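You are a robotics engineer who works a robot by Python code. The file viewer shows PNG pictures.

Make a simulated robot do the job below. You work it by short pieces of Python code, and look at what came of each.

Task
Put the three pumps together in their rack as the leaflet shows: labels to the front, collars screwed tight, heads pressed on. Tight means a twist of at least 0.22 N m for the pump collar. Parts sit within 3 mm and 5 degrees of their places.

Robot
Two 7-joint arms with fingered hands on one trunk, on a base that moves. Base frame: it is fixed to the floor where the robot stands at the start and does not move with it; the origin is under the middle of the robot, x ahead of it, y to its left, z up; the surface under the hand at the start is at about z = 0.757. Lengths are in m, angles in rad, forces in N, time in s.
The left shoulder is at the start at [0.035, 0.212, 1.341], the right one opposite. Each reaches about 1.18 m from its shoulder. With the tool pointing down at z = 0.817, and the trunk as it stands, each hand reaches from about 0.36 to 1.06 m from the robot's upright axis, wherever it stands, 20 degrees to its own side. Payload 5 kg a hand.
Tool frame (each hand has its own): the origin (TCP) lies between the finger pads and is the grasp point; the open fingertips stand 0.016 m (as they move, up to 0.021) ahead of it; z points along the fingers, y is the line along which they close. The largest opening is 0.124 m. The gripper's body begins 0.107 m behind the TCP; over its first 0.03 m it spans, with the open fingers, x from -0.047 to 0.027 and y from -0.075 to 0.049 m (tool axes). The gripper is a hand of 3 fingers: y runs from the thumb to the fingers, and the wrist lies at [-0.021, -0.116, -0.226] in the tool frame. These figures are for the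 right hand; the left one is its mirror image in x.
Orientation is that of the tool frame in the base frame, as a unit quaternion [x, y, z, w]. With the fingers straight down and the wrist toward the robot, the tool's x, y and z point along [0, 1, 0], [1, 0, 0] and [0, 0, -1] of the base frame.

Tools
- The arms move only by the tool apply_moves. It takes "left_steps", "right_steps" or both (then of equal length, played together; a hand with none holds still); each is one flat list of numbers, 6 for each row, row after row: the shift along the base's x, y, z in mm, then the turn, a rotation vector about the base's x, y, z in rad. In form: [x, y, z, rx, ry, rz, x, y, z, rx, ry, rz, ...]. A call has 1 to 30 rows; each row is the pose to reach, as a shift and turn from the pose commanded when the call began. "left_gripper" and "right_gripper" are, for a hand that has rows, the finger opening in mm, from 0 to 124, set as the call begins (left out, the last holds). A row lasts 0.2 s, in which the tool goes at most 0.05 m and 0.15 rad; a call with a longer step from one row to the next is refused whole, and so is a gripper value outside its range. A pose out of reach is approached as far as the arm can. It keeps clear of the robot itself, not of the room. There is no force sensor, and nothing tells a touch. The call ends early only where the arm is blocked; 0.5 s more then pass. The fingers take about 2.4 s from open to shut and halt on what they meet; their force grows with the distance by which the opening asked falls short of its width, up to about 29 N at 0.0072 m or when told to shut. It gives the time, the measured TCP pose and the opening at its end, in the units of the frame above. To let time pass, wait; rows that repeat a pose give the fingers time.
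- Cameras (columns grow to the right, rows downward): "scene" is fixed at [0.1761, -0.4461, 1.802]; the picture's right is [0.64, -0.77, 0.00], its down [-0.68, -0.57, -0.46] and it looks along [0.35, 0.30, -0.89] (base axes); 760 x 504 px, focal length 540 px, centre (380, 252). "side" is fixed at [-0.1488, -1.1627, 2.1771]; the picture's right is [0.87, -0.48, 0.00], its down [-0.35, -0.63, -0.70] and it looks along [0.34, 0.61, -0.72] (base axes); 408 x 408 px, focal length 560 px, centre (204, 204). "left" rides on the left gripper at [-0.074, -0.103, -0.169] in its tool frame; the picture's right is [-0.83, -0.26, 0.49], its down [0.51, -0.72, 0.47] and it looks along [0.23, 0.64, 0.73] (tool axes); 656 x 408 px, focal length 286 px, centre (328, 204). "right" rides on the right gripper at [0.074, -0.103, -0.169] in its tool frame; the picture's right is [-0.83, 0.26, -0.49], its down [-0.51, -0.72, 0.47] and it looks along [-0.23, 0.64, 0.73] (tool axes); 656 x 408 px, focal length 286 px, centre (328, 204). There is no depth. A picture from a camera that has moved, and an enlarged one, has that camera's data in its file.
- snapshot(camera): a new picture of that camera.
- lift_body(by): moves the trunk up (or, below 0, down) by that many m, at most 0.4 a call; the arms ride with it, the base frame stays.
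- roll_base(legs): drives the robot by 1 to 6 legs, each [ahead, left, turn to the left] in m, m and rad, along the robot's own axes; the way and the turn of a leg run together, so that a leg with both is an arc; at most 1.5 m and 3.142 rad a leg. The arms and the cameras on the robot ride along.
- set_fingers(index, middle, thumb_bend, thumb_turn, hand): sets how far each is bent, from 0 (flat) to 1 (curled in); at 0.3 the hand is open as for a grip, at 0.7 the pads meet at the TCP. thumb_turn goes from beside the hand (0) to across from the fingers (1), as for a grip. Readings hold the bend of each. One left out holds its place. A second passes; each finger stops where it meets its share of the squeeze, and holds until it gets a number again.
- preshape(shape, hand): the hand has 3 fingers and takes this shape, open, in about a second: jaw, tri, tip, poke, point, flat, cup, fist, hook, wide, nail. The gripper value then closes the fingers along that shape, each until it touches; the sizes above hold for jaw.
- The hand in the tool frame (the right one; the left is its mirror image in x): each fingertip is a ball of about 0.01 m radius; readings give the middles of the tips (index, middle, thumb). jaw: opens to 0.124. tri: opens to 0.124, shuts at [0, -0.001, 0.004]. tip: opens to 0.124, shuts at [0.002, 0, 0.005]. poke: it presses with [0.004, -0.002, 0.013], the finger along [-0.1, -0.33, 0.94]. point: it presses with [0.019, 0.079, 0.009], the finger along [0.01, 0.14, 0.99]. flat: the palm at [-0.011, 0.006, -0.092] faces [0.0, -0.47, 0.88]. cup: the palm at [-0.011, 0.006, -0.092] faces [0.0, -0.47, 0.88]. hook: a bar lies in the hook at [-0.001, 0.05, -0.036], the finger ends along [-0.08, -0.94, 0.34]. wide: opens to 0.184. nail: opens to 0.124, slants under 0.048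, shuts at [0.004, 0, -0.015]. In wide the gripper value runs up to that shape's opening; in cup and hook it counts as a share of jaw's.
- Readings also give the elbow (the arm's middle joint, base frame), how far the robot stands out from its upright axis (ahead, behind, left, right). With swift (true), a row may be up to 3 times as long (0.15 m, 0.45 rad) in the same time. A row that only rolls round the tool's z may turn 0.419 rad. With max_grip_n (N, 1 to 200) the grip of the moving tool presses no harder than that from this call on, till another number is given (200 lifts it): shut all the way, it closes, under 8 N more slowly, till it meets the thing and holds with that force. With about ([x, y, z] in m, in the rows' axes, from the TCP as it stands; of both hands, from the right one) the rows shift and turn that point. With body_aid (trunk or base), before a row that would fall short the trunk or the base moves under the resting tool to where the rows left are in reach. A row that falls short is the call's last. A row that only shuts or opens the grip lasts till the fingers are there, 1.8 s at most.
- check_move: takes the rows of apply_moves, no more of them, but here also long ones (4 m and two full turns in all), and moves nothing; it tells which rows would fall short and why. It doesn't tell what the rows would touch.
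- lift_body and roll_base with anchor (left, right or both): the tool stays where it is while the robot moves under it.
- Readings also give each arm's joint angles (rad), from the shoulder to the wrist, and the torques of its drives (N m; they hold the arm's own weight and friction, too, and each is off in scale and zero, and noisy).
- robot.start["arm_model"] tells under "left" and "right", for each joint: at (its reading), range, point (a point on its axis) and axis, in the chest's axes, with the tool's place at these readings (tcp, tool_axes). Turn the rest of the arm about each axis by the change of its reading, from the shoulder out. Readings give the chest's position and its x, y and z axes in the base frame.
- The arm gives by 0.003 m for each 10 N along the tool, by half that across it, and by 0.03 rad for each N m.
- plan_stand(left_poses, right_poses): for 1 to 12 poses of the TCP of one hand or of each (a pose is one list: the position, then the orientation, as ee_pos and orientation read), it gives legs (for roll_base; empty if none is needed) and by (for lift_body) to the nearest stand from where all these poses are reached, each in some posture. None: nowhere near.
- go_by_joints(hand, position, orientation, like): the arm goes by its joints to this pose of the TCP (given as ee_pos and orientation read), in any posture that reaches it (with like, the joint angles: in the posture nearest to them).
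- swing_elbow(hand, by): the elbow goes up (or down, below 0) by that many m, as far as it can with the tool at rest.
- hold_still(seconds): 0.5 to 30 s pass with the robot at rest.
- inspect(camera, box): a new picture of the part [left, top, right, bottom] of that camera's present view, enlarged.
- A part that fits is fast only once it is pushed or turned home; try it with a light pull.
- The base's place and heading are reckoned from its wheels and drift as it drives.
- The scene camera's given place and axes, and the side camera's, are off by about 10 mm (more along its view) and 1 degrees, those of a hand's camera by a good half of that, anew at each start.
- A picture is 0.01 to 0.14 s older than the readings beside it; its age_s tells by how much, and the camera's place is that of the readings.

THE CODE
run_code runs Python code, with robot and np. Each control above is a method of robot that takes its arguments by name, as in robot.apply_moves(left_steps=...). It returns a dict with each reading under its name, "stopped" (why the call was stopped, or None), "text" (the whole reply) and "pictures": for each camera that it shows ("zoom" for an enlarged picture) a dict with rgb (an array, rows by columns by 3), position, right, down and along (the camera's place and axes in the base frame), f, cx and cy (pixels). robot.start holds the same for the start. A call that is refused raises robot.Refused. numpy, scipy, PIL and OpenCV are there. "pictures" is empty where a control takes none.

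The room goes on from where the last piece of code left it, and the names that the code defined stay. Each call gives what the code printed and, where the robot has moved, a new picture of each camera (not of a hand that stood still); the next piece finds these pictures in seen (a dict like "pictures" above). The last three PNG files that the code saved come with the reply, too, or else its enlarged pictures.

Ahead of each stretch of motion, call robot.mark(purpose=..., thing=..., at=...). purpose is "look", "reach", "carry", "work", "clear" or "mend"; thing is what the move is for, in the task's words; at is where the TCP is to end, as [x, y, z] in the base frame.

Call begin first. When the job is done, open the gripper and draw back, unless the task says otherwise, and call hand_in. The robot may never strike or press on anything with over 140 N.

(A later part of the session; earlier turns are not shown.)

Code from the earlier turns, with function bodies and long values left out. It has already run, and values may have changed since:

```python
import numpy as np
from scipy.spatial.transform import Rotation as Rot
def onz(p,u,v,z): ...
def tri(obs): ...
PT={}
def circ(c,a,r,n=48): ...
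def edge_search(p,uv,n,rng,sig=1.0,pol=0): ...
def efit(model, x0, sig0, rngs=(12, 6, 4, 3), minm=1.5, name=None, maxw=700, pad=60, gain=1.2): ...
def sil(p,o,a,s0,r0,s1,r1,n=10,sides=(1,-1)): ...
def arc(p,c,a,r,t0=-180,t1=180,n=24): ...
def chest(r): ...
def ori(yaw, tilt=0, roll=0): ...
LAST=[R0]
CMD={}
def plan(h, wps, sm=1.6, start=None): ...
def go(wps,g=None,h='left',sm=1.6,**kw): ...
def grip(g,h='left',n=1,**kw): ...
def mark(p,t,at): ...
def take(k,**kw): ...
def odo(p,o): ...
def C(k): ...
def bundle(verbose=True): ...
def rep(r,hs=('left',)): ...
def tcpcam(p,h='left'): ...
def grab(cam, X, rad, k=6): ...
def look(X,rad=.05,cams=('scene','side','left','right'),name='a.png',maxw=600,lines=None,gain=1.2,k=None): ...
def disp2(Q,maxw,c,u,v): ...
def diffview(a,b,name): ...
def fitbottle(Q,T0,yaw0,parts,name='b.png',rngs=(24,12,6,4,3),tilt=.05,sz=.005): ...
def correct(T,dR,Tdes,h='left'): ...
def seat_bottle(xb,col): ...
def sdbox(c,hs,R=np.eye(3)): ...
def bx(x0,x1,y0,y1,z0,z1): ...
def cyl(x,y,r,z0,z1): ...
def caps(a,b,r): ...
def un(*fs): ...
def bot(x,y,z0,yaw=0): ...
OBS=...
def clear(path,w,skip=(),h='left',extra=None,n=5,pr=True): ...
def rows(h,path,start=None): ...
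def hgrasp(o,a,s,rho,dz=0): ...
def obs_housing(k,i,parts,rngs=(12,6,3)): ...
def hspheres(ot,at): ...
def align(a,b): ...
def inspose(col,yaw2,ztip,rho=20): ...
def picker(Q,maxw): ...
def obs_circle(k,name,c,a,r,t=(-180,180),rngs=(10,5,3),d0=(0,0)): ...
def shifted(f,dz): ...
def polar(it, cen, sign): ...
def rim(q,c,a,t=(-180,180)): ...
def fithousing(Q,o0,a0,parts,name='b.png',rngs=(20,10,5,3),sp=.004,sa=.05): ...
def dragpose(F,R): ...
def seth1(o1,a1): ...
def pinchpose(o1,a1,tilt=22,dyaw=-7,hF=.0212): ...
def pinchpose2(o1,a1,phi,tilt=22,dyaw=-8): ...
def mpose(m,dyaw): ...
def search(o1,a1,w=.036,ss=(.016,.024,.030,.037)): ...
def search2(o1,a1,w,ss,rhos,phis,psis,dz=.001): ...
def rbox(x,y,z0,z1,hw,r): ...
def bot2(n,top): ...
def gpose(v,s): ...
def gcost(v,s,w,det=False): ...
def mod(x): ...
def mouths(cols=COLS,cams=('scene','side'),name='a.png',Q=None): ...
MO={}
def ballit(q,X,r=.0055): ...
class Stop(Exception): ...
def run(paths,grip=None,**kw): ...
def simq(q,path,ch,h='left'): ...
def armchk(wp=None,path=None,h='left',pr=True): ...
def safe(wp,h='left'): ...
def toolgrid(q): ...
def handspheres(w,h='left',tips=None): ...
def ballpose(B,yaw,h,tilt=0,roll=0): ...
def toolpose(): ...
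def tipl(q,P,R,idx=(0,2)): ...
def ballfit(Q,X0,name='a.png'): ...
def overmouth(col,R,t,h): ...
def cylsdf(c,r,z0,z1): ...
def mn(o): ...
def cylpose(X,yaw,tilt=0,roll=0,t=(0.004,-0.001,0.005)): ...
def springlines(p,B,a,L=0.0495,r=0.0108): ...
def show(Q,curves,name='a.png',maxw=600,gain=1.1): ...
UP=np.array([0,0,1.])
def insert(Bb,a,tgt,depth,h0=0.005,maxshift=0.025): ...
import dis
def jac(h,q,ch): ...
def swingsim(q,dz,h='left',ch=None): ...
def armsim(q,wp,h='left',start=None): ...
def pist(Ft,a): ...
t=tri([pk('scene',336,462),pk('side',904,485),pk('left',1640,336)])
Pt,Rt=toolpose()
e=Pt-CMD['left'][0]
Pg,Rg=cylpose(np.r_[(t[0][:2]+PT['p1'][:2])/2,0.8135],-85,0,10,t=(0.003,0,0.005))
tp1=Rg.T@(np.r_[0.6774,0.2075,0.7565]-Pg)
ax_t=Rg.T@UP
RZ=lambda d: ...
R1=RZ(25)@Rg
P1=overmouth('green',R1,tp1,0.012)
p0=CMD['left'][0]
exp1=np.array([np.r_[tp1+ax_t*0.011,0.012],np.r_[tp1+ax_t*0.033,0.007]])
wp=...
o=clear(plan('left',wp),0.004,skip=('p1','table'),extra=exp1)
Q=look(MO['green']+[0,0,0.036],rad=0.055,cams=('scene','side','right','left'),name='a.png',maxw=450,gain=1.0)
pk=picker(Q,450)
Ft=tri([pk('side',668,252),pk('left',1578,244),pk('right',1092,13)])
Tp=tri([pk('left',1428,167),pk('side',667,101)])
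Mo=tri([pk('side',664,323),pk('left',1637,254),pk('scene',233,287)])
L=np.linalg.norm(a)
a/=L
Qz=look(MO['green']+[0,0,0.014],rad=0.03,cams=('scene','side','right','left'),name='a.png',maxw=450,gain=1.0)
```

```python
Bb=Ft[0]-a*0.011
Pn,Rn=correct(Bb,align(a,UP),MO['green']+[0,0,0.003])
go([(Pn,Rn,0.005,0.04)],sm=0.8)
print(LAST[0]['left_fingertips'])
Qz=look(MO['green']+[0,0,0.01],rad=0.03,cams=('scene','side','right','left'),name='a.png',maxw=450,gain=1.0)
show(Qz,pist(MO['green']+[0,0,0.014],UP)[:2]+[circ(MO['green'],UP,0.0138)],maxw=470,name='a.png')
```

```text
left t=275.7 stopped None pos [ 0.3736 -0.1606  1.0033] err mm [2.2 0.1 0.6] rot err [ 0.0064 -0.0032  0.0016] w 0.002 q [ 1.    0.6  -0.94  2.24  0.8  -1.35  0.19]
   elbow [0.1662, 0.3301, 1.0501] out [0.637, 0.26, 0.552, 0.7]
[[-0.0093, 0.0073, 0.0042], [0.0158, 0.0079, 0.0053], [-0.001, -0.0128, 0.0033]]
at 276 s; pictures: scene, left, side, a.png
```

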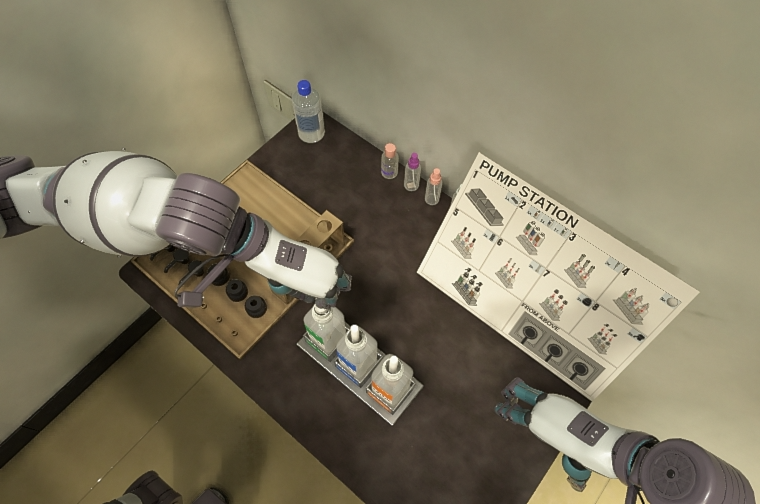

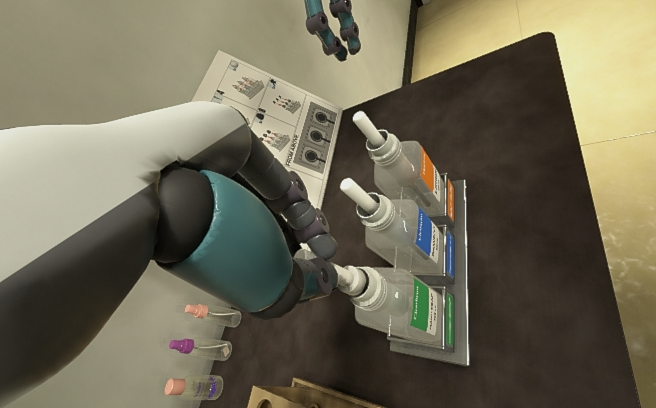

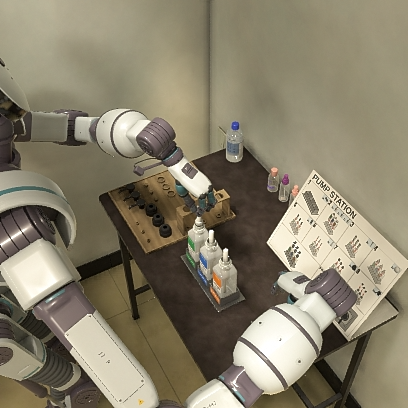

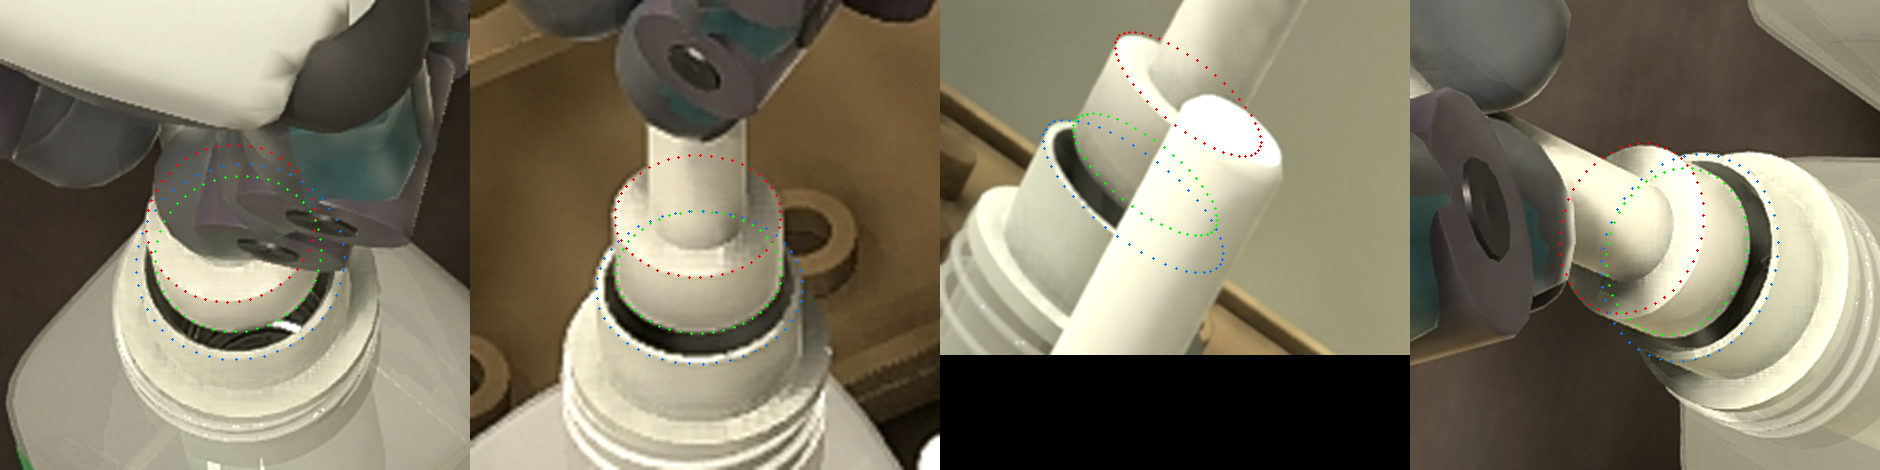

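```python
go([(Pn-[0,0,0.006],Rn,0.004),(Pn-[0,0,0.029],Rn,0.006)],sm=0.8)
print(LAST[0]['left_fingertips'])
Qr=look(MO['green']+[0,0,0.01],rad=0.06,cams=('scene','side','right','left'),name='a.png',maxw=450,gain=1.0)
show(Qr,pist(MO['green']+[0,0,-0.015],UP)[2:]+[circ(MO['green'],UP,0.0138)],maxw=470,name='a.png',gain=1.0)
```

```text
left t=277.4 stopped None pos [ 0.3721 -0.1608  0.9739] err mm [ 0.7 -0.1  0.2] rot err [ 0.005  -0.0057  0.0015] w 0.002 q [ 0.96  0.61 -0.95  2.22  0.76 -1.31  0.17]
   elbow [0.1506, 0.3347, 1.0398] out [0.637, 0.26, 0.554, 0.7]
[[-0.0093, 0.0073, 0.0042], [0.0158, 0.0079, 0.0053], [-0.001, -0.0128, 0.0033]]
at 277 s; pictures: scene, left, side, a.png
```

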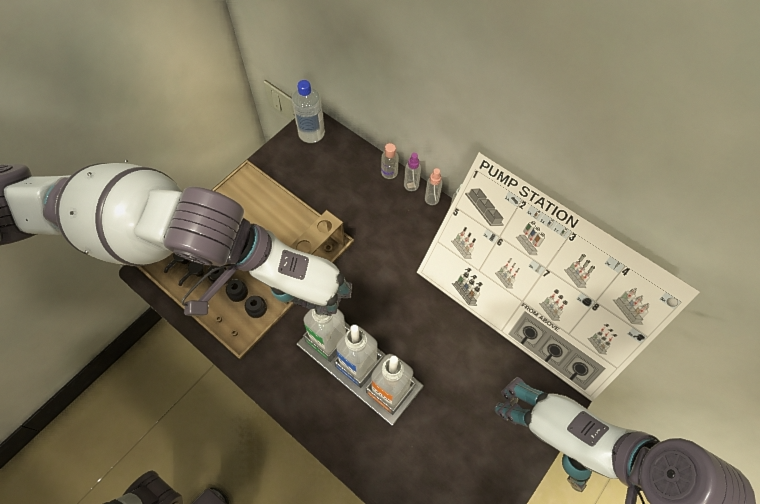

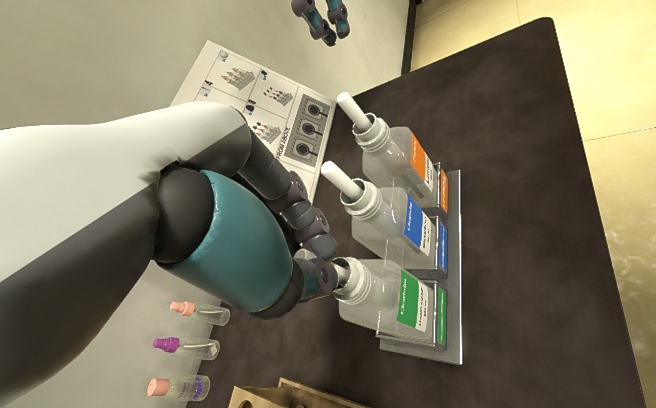

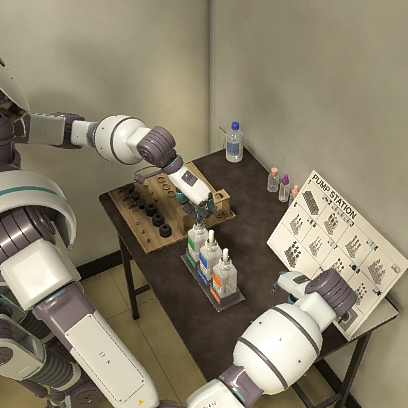

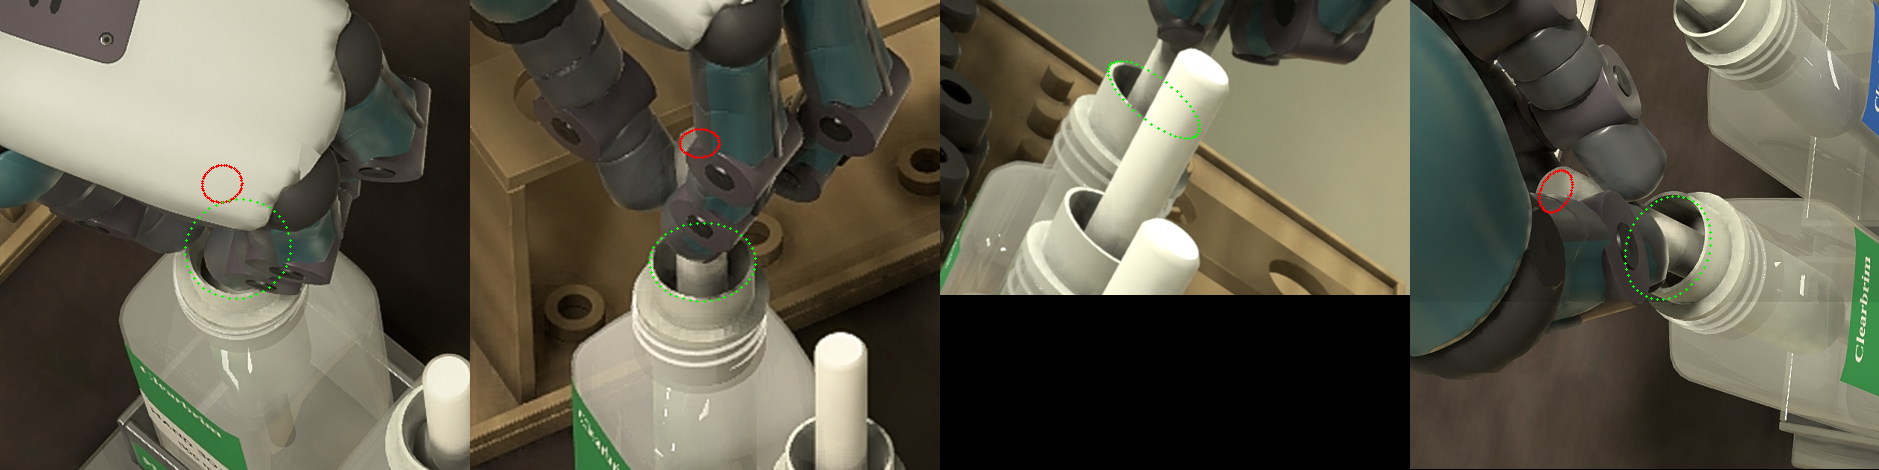

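```python
mark('clear','piston',CMD['left'][0]+[0,0,0.035])
grip(34)
OBS['st_green']=cylsdf(MO['green'],0.008,0.93,0.982)
Qr=look(MO['green']+[0,0,0.01],rad=0.06,cams=('scene','side','right','left'),name='a.png',maxw=450,gain=1.0)
show(Qr,pist(MO['green']+[0,0,-0.0198],UP)[2:]+[circ(MO['green'],UP,0.0138)],maxw=470,name='a.png',gain=1.0)
for w in (0.042,0.056):
    print(w); print(handspheres(w)[[0,4,8,12,13,17,21,25,26,30,34,38]])
print(ori(0,10,0))
Qc=look(np.array([0.33,0.05,0.78]),rad=0.09,cams=('scene','side'),name='b.png',maxw=800,gain=1.8)
```

```text
left t=278.6 stopped None pos [ 0.372  -0.1608  0.974 ] err mm [ 0.6 -0.1  0.3] rot err [ 0.005  -0.0057  0.0015] w 0.0333 q [ 0.96  0.61 -0.95  2.22  0.76 -1.31  0.17]
   elbow [0.1506, 0.3347, 1.0398] out [0.637, 0.26, 0.554, 0.7]
0.042
[[-0.008   0.0313  0.0048  0.01  ]
 [-0.009   0.0402 -0.0128  0.011 ]
 [-0.0105  0.0466 -0.0434  0.013 ]
 [-0.017   0.037  -0.099   0.013 ]
 [ 0.016   0.0313  0.0048  0.01  ]
 [ 0.016   0.0479 -0.011   0.011 ]
 [ 0.016   0.0612 -0.0431  0.013 ]
 [ 0.012   0.0427 -0.103   0.014 ]
 [ 0.0003 -0.0313  0.003   0.0105]
 [ 0.     -0.0436 -0.0227  0.013 ]
 [-0.001  -0.0491 -0.064   0.0145]
 [-0.008  -0.0406 -0.095   0.02  ]]
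0.056
[[-0.008   0.0383  0.0048  0.01  ]
 [-0.009   0.046  -0.0137  0.011 ]
 [-0.0105  0.0509 -0.0448  0.013 ]
 [-0.017   0.037  -0.099   0.013 ]
 [ 0.016   0.0383  0.0048  0.01  ]
 [ 0.016   0.0537 -0.0117  0.011 ]
 [ 0.016   0.0654 -0.0445  0.013 ]
 [ 0.012   0.0427 -0.103   0.014 ]
 [ 0.0003 -0.0383  0.003   0.0105]
 [ 0.     -0.0495 -0.0227  0.013 ]
 [-0.001  -0.0526 -0.064   0.0145]
 [-0.008  -0.0423 -0.095   0.02  ]]
[[ 0.      0.9848  0.1736]
 [ 1.      0.      0.    ]
 [ 0.      0.1736 -0.9848]]
at 279 s; pictures: scene, left, side, a.png, b.png
```

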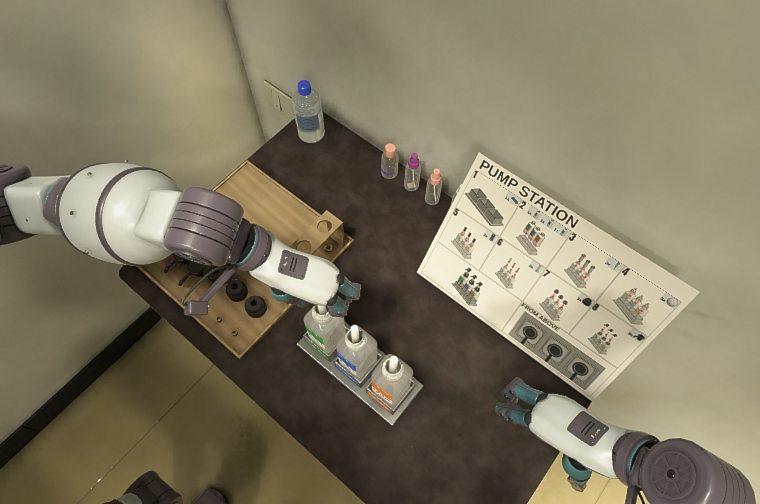

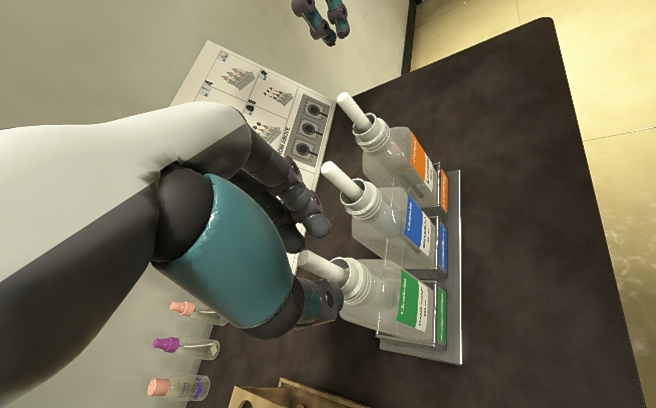

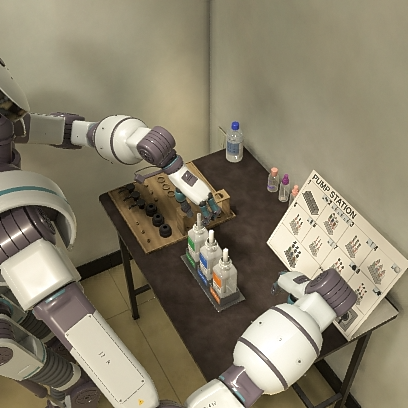

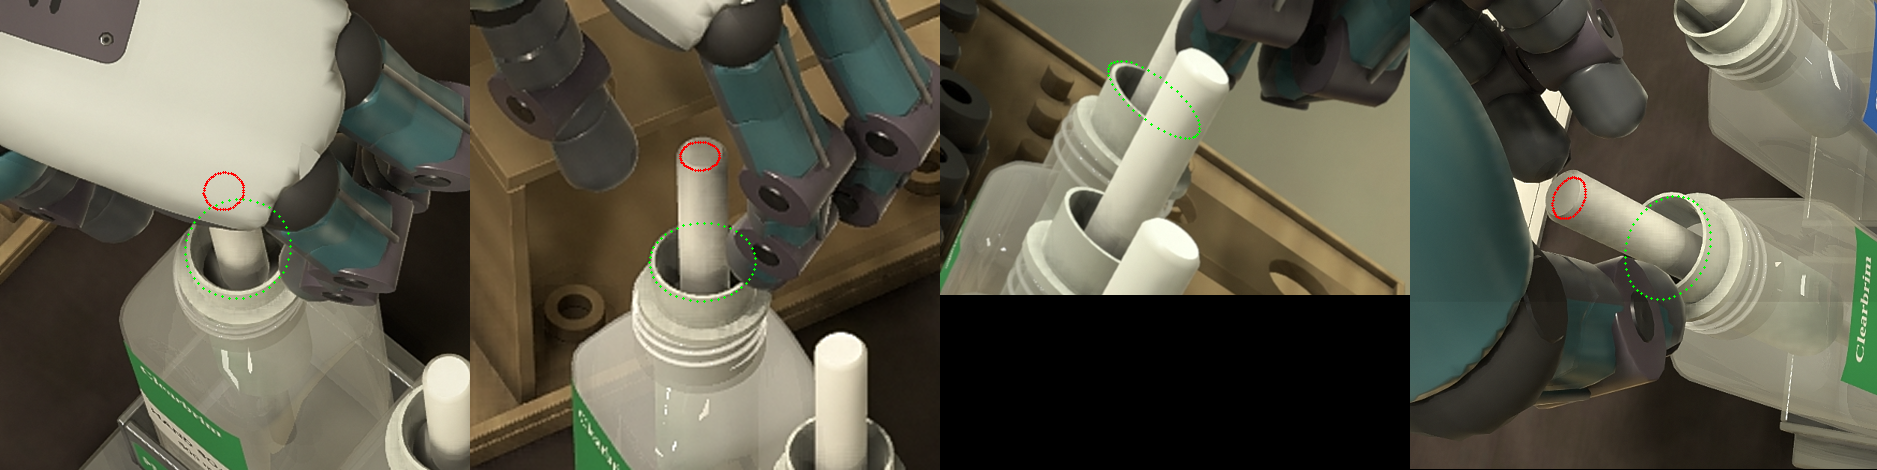

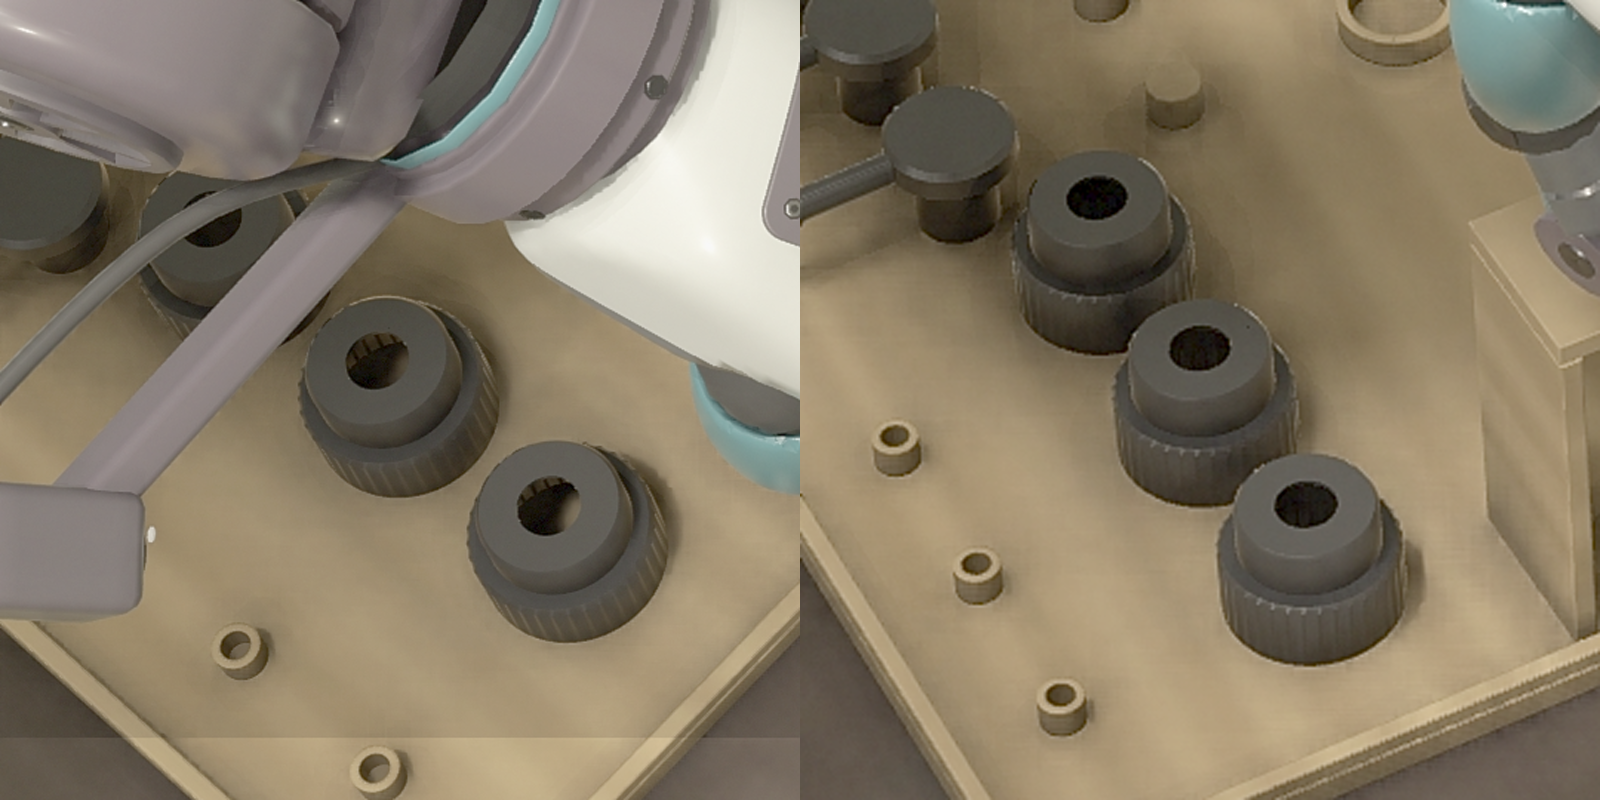

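```python
m=[c for c in mouths.__code__.co_consts if hasattr(c,'co_code')][0]
print([ (i.opname,i.argval) for i in dis.get_instructions(m) if i.opname not in ('RESUME','PUSH_NULL','COPY_FREE_VARS')])
print([ (i.opname,i.argval) for i in dis.get_instructions(arc) if i.opname not in ('RESUME','PUSH_NULL','COPY_FREE_VARS')])
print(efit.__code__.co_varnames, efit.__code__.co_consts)
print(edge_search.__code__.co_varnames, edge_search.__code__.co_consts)
```

```text
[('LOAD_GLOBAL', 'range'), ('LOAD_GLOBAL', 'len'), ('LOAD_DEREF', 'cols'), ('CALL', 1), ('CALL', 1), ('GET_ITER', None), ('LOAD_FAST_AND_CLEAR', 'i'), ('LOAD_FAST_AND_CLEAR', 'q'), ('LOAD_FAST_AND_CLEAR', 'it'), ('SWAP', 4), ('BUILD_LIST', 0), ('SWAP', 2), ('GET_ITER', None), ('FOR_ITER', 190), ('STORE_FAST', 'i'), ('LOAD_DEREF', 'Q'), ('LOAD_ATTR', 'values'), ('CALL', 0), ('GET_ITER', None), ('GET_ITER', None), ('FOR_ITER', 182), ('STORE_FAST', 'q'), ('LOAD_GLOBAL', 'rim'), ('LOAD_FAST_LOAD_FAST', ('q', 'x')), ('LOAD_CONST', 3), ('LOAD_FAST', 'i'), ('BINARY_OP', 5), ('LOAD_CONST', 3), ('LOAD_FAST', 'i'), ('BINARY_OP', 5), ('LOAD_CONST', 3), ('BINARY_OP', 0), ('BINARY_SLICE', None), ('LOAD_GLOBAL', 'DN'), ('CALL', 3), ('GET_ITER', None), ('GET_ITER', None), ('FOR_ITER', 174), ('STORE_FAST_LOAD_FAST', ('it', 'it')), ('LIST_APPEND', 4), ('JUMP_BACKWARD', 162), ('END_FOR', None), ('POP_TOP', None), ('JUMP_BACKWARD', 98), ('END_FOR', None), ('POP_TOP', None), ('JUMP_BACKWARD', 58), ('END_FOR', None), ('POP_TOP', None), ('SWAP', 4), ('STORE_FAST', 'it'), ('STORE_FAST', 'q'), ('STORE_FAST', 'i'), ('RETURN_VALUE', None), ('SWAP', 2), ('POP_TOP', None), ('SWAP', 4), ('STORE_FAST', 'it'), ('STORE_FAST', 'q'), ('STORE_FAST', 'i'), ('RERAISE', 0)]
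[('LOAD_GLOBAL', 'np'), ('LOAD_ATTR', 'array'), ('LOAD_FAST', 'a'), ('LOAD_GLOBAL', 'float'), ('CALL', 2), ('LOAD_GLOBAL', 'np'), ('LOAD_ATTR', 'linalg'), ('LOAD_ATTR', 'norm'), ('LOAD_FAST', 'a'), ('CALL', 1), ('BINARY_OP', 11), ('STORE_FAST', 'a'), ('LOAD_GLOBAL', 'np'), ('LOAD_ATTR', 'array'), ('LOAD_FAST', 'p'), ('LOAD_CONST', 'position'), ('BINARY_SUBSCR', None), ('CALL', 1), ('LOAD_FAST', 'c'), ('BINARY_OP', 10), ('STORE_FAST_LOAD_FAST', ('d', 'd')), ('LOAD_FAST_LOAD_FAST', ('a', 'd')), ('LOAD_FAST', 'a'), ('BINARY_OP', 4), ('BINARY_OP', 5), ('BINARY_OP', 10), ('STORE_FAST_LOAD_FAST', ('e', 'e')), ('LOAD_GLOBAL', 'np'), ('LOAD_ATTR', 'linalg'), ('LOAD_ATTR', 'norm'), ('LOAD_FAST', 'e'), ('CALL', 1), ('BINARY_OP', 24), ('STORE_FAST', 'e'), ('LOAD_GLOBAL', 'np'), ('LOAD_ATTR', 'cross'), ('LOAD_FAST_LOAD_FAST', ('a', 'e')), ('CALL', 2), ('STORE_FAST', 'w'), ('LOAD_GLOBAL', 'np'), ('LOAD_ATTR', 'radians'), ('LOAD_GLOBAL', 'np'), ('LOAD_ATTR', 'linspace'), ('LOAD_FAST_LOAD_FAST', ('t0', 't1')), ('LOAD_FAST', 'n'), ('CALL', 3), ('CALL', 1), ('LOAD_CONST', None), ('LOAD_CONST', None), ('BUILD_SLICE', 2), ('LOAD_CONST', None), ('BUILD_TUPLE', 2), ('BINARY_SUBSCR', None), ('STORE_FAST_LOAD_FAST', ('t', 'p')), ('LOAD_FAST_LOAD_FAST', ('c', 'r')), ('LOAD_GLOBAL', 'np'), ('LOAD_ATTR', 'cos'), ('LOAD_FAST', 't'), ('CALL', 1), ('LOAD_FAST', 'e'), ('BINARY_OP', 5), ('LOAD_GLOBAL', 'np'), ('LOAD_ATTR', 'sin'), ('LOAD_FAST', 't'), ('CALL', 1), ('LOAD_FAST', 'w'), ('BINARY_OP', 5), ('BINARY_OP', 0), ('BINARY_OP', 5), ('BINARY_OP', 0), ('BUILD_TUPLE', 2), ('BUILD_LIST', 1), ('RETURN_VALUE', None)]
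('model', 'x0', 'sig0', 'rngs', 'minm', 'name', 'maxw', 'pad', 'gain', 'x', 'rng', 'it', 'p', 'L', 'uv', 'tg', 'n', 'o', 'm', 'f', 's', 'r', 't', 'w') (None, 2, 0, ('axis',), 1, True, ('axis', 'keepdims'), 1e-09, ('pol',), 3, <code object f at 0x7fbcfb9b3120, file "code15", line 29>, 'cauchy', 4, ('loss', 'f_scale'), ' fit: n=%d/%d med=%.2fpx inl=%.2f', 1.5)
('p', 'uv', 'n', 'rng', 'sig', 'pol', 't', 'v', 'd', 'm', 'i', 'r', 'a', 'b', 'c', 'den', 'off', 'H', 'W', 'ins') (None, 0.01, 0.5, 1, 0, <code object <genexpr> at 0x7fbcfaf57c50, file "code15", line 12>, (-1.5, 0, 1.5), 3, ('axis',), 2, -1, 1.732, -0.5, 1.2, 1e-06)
at 279 s; pictures: none, as the robot has not moved
```

```python
CG=dict(rt=0.0168,rh=0.0072,rk=0.0222,hs=0.012,H=0.032)
def collar_items(p,T,a,g,parts=('top','hole','bot','sil')):
    # T: centre of the top face, a: axis pointing up
    it=[]
    if 'top' in parts: it+=arc(p,T,a,g['rt'],-180,180,36)
    if 'hole' in parts: it+=arc(p,T,a,g['rh'],-180,180,24)
    if 'bot' in parts: it+=arc(p,T-a*g['H'],a,g['rk'],-70,70,20)
    if 'sh' in parts: it+=arc(p,T-a*g['hs'],a,g['rk'],-110,110,24)
    if 'sil' in parts:
        it+=sil(p,T,-a,g['hs']+0.002,g['rk'],g['H']-0.002,g['rk'],8)
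        it+=sil(p,T,-a,0.001,g['rt'],g['hs']-0.002,g['rt'],6)
    return it
def mod(x):
    g=dict(rt=x[5],rh=x[6],rk=x[7],hs=x[8],H=x[9]); it=[]
    for i in range(2):
        T=np.array([x[2*i],x[2*i+1],x[4]])
        for p in Qc.values(): it+=collar_items(p,T,UP,g,('top','hole','bot','sil','sh'))
    return it
x=efit(mod,np.array([0.3306,0.052,0.3306,-0.002,0.796,0.0168,0.0072,0.0222,0.012,0.032]),np.array([.003]*5+[.001,.001,.001,.002,.002]),rngs=(8,5,3,3),minm=0.8,name='a.png',maxw=900,gain=2.0)
print(x)
```

```text
fit: n=524/528 med=0.49px inl=0.82
[ 0.3308  0.0528  0.3308 -0.0022  0.7954  0.0159  0.007   0.021   0.0109  0.0308]
at 279 s; pictures: a.png
```

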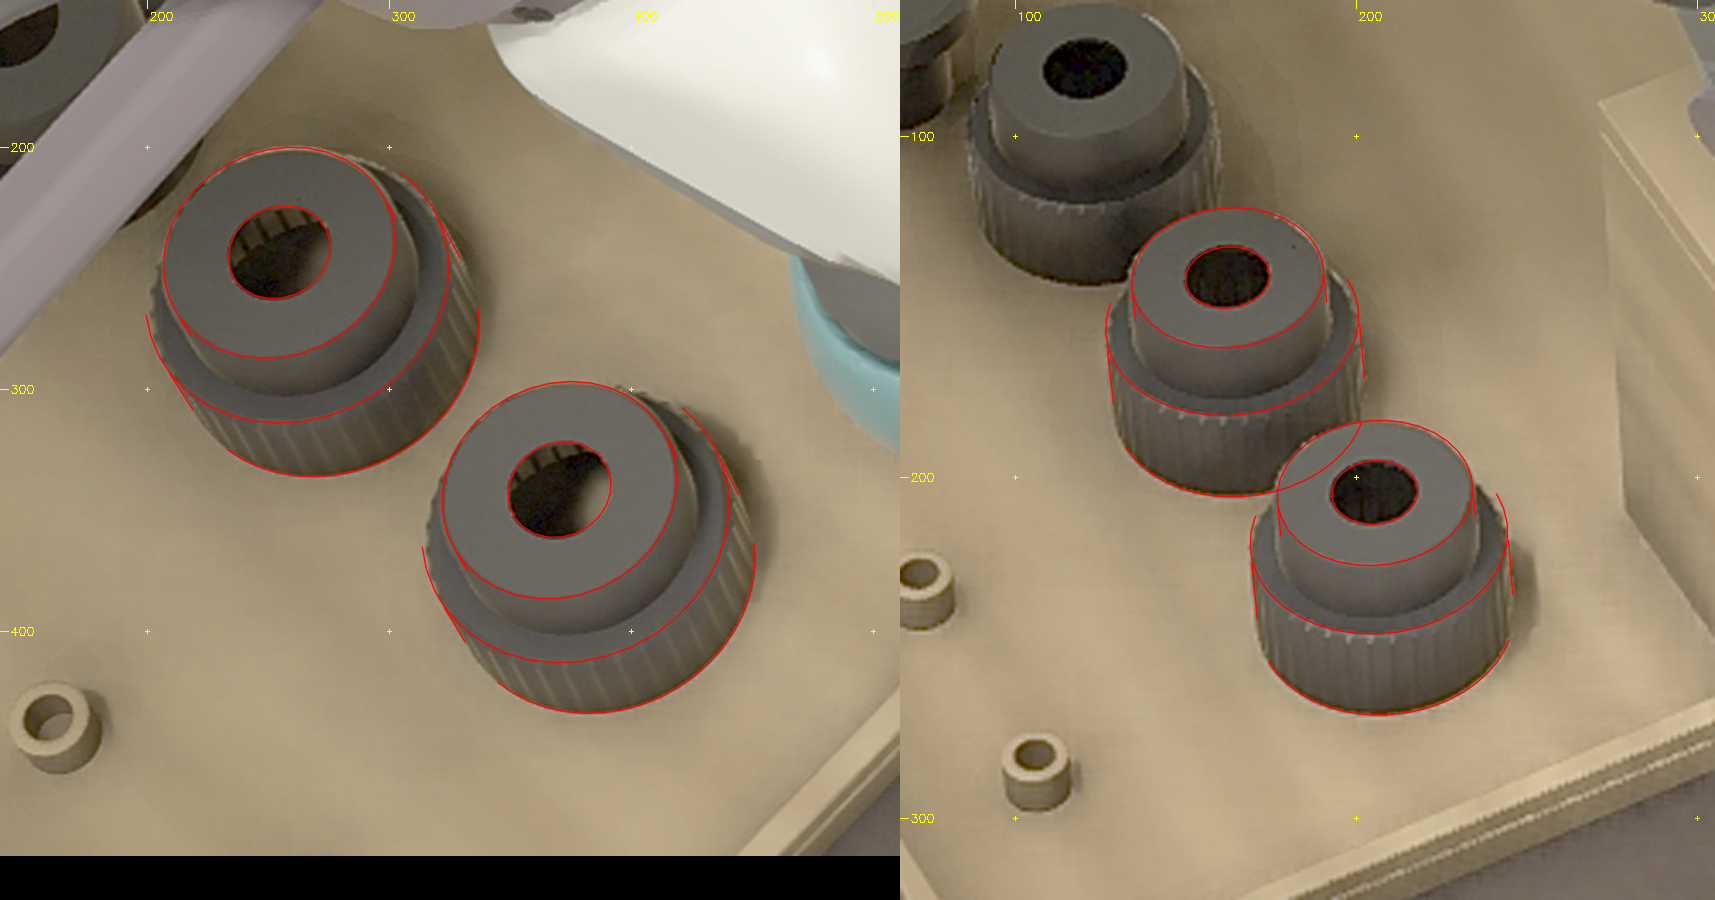

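```python
CG=dict(rt=0.016,rh=0.007,rk=0.021,hs=0.011,H=0.031)
PT['c2']=np.array([0.3308,0.0528,0.7954]); PT['c3']=np.array([0.3308,-0.0022,0.7954]); PT['c1']=np.array([0.3308,0.1078,0.7954])
for c in MO: OBS['st_'+c]=cylsdf(MO[c],0.0065,0.93,0.9787)
def colpose(axis,zb,yaw,tilt,hc=0.012):
    # grip centre hc above the collar's bottom
    R=ori(yaw,tilt); return np.r_[axis[:2],zb+hc]-R@np.array([0.003,-0.001,0.004]),R
def colobs(c,zb): 
    f,g=cylsdf(c,0.021,zb,zb+0.02),cylsdf(c,0.016,zb,zb+0.031); return lambda X:np.minimum(f(X),g(X))
OBS['k_green']=colobs(MO['green'],0.908); OBS['k_orange']=colobs(MO['orange'],0.908)
for tilt,hc in [(0,0.013),(0,0.016),(4,0.013),(6,0.013),(8,0.012),(10,0.011)]:
    for w in (0.038,0.052):
        path=[colpose(MO['blue'],0.908,y,tilt,hc) for y in range(35,-201,-5)]
        print(tilt,hc,w,end=' '); clear(path,w,skip=('blue','h_blue','st_blue'),n=4)
del OBS['k_green'],OBS['k_orange']
```

```text
0 0.013 0.038 clear: st_orange -2mm(row27,s21), orange -0mm(row28,s18), k_orange 1mm(row28,s18), h_orange 3mm(row28,s18)
0 0.013 0.052 clear: st_orange -6mm(row27,s21), orange -4mm(row28,s18), k_orange -3mm(row28,s18), h_orange -1mm(row28,s18)
0 0.016 0.038 clear: st_orange -2mm(row27,s21), orange 2mm(row28,s18), k_orange 2mm(row28,s18), h_orange 4mm(row28,s18)
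0 0.016 0.052 clear: st_orange -6mm(row27,s21), orange -3mm(row28,s17), k_orange -2mm(row28,s17), h_orange 0mm(row28,s17)
4 0.013 0.038 clear: st_orange 1mm(row27,s21), orange 3mm(row28,s18), st_green 3mm(row26,s34), k_orange 4mm(row28,s18)
4 0.013 0.052 clear: st_orange -3mm(row27,s21), orange -2mm(row28,s17), k_green -1mm(row26,s30), green -1mm(row26,s30)
6 0.013 0.038 clear: st_green 1mm(row26,s34), k_green 3mm(row26,s30), green 3mm(row26,s30), st_orange 3mm(row28,s21)
6 0.013 0.052 clear: k_green -3mm(row26,s30), green -3mm(row26,s30), st_green -3mm(row26,s34), st_orange -1mm(row27,s21)
8 0.012 0.038 clear: st_green -2mm(row26,s34), k_green 2mm(row26,s30), green 2mm(row26,s30), st_orange 5mm(row28,s21)
8 0.012 0.052 clear: st_green -6mm(row26,s34), k_green -4mm(row26,s30), green -4mm(row26,s30), h_green 0mm(row26,s30)
10 0.011 0.038 clear: st_green -4mm(row26,s34), k_green 1mm(row26,s30), green 1mm(row26,s31), h_green 5mm(row26,s31)
10 0.011 0.052 clear: st_green -8mm(row26,s34), k_green -5mm(row26,s30), green -5mm(row26,s30), h_green -1mm(row26,s30)
at 279 s; pictures: none, as the robot has not moved
```

```python
hs=handspheres(0.124); print((hs[:26,1]+hs[:26,3]).max(), hs[21], (hs[26:39,1]-hs[26:39,3]).min())
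Pt,Rt=toolpose()
Qh=look(Pt+Rt@np.array([0,0.01,-0.03]),rad=0.075,cams=('side','right','left'),name='a.png',maxw=620,gain=1.3)
hs=handspheres(0.0333)
cur_=[]
for i in (0,4,8,13,17,21,26,30,34):
    X=Pt+Rt@hs[i,:3]
    cur_.append(circ(X,Rt[:,0],hs[i,3],24))
show(Qh,cur_,name='a.png',maxw=620,gain=1.3)
```

```text
0.09877999999999999 [ 0.016   0.0858 -0.0513  0.013 ] -0.091405
at 279 s; pictures: a.png
```

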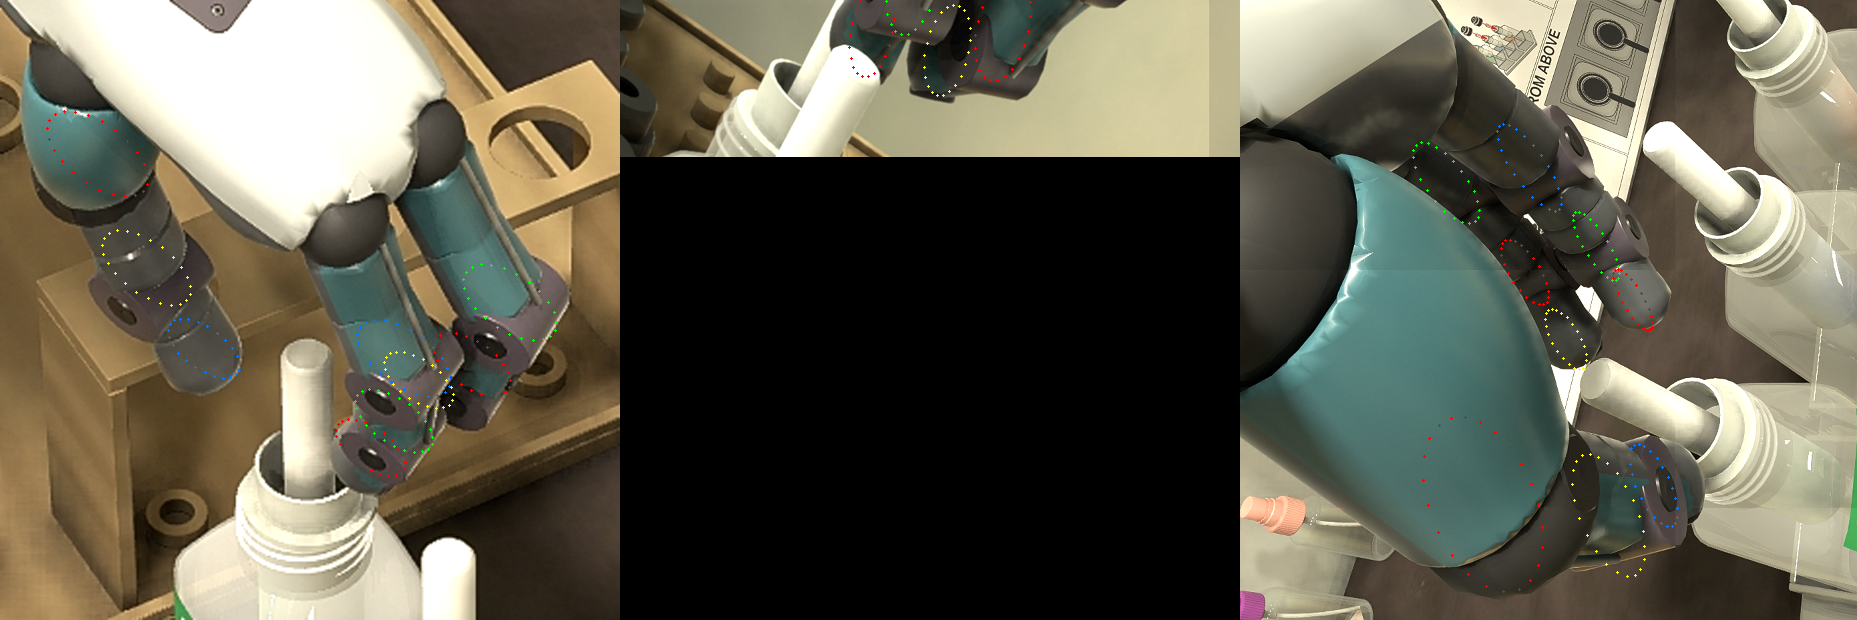

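```python
def spick(Q,maxw):
    off={};o=0
    for c,p in Q.items():
        h,w=p['rgb'].shape[:2]; s=maxw/max(h,w); off[c]=(o,s); o+=int(w*s)
    def pk(c,u,v):
        o,s=off[c]; return (Q[c],(u-o)/s,v/s)
    return pk
pk=spick(Qh,620)
T=lambda X:Rt.T@(X-Pt)
for n,a_,b_ in [('iPIP',(379,400),(1575,142)),('iDIP',(373,458),(1633,225)),('tIP',(122,311),(1665,488))]:
    t=tri([pk('side',*a_),pk('left',*b_)]); print(n,T(t[0]),t[1])
def onplane(o,x):
    p,u,v=o; c=np.array(p['position']); d=onz(p,u,v,0.5)-c
    s=(x-T(c)[0])/(Rt.T@d)[0]; return T(c+s*d)
print('mPIP',[onplane(pk('side',490,343),x) for x in (0.003,0.005,0.007)])
print('mDIP',[onplane(pk('side',457,408),x) for x in (0.005,0.007)], [onplane(pk('right',957,40),x) for x in (0.005,0.007)])
print(LAST[0]['left_fingertips'])
```

```text
iPIP [-0.0236  0.0444 -0.041 ] [np.float64(0.00012866917674380588), np.float64(0.00012866917674406303)]
iDIP [-0.0207  0.0371 -0.011 ] [np.float64(9.388124753594391e-05), np.float64(9.388124753573349e-05)]
tIP [-0.0127 -0.0395 -0.02  ] [np.float64(0.0002380288047019053), np.float64(0.00023802880470203582)]
mPIP [array([ 0.003 ,  0.0604, -0.0419]), array([ 0.005 ,  0.059 , -0.0389]), array([ 0.007 ,  0.0575, -0.0359])]
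mDIP [array([ 0.005 ,  0.0459, -0.0065]), array([ 0.007 ,  0.0444, -0.0034])] [array([ 0.005 ,  0.044 , -0.0055]), array([ 0.007 ,  0.0413, -0.0043])]
[[-0.0088, 0.0273, 0.0047], [0.0168, 0.0264, 0.0049], [0.0, -0.0282, 0.0029]]
at 279 s; pictures: none, as the robot has not moved
```

```python
for k in ['c1','c2','c3']: OBS[k]=colobs(PT[k],0.7644)
Pg,Rg=colpose(PT['c2'],0.7644,0,0,0.0145)
p0=CMD['left'][0]
wp=[(p0+[0,0,0.04],None,0.022),(np.array([0.345,-0.06,0.98]),ori(-30),0.045),(Pg+[-0.003,0,0.12],Rg,0.04),(Pg+[0,0,0.04],Rg,0.03)]
armchk(wp); clear(plan('left',wp),0.06); clear([(Pg,Rg),(Pg+[0,0,0.02],Rg)],0.06,skip=('c2',))
r=LAST[0]; q=np.array(r['left_joint angles']); ch=chest(r)
wp2=wp+[(Pg,Rg),(Pg+[0,0,0.2],Rg),(np.array([0.35,-0.1,1.03]),ori(10))]+[colpose(MO['orange'],0.985,35,0,0.0145)]+[colpose(MO['orange'],0.915,y,0,0.0145) for y in (35,)]
o=armsim(q,wp2)
qq=o[-1][0]
path=[colpose(MO['orange'],0.912,y,0,0.0145) for y in list(range(35,-201,-8))+list(range(-200,36,8))]
o=simq(qq,path,ch,'left')
for (P,R),x in list(zip(path,o))[::3]:
    print(round(np.degrees(np.arctan2(R[1,1],R[0,1]))),x[1],x[0].round(2),x[2][3].round(2))
```

```text
arm: ok True elbow ymax 0.441 end [-0.04  0.43  1.02] forearm [('hd2', 186), ('hd3', 187)] q [ 0.45  0.87 -0.78  2.28  0.18 -1.34  1.05]
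clear: st_green 10mm(row3,s0), st_blue 18mm(row0,s3), c2 23mm(row13,s26), stand 28mm(row13,s8), green 33mm(row0,s26)
clear: tray 4mm(row0,s0), table 12mm(row0,s0), stand 23mm(row0,s11), c1 28mm(row0,s13), c3 29mm(row0,s0)
  ok True elbow ymax 0.441 zmin 1.007 end [0.34 0.07 1.21] q [ 1.57  0.04 -1.73  1.81  0.83 -1.95  2.35]
35 True [ 1.57  0.04 -1.73  1.81  0.83 -1.95  2.35] [0.34 0.07 1.21]
11 True [ 1.65  0.12 -1.81  1.92  0.73 -1.7   2.06] [0.34 0.11 1.24]
-13 True [ 1.71  0.21 -1.87  1.99  0.66 -1.4   1.75] [0.35 0.15 1.27]
-37 True [ 1.77  0.29 -1.93  2.01  0.68 -1.06  1.4 ] [0.34 0.19 1.3 ]
-61 True [ 1.87  0.31 -2.02  1.96  0.85 -0.68  0.97] [0.34 0.2  1.34]
-85 True [ 2.1   0.17 -2.3   1.85  1.48 -0.21  0.25] [0.34 0.14 1.44]
-109 True [ 1.86  0.28 -1.99  1.72  2.   -0.61 -0.77] [0.34 0.18 1.34]
-133 True [ 1.76  0.23 -1.87  1.57  2.14 -0.96 -1.25] [0.35 0.16 1.29]
-157 True [ 1.73  0.14 -1.83  1.44  2.18 -1.25 -1.62] [0.35 0.11 1.28]
179 True [ 1.73  0.04 -1.84  1.34  2.15 -1.49 -1.95] [0.35 0.07 1.28]
160 True [ 1.75 -0.04 -1.86  1.3   2.1  -1.64 -2.21] [0.35 0.03 1.29]
-176 True [ 1.73  0.06 -1.83  1.36  2.16 -1.45 -1.88] [0.35 0.08 1.28]
-152 True [ 1.73  0.16 -1.83  1.46  2.17 -1.2  -1.55] [0.35 0.13 1.28]
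-128 True [ 1.77  0.25 -1.88  1.6   2.11 -0.89 -1.16] [0.35 0.17 1.3 ]
-104 True [ 1.88  0.28 -2.03  1.75  1.94 -0.54 -0.63] [0.34 0.18 1.35]
-80 True [ 2.11  0.16 -2.31  1.88  1.17 -0.23  0.63] [0.34 0.13 1.45]
-56 True [ 1.87  0.3  -2.03  1.97  0.79 -0.74  1.11] [0.34 0.19 1.34]
-32 True [ 1.78  0.26 -1.94  2.01  0.67 -1.11  1.5 ] [0.34 0.18 1.3 ]
-8 True [ 1.72  0.18 -1.88  1.98  0.68 -1.45  1.83] [0.35 0.14 1.28]
16 True [ 1.65  0.1  -1.82  1.9   0.77 -1.74  2.13] [0.35 0.1  1.25]
at 279 s; pictures: none, as the robot has not moved
```

```python
safe(wp)
mark('reach','pump collar',Pg)
go(wp[:1]+wp[1:],g=None) if False else None
path=plan('left',wp)
# open only once the fingertips are above the stems
o=clear(path,0.056); assert o[0][0]>0.004
run({'left':path},{'left':56})
Q=look(PT['c2']-[0,0,0.005],rad=0.045,cams=('scene','side','left'),name='a.png',maxw=600,gain=1.5)
Qn=look(MO['blue']+[0,0,0.0],rad=0.115,cams=('scene','side'),name='b.png',maxw=900,gain=1.0)
```

```text
arm: ok True elbow ymax 0.441 end [-0.04  0.43  1.02] forearm [('hd2', 186), ('hd3', 187)] q [ 0.45  0.87 -0.78  2.28  0.18 -1.34  1.05]
clear: st_green 10mm(row3,s0), st_blue 19mm(row0,s3), c2 22mm(row13,s26), stand 28mm(row13,s8), green 32mm(row0,s26)
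left t=281.9 stopped None pos [0.3334 0.0485 0.8234] err mm [ 1.6 -1.3  0.5] rot err [0.0028 0.0028 0.    ] w 0.0549 q [ 0.45  0.86 -0.77  2.28  0.18 -1.35  1.03]
   elbow [-0.0369, 0.4287, 1.0175] out [0.638, 0.26, 0.65, 0.7]
at 282 s; pictures: scene, left, side, a.png, b.png
```

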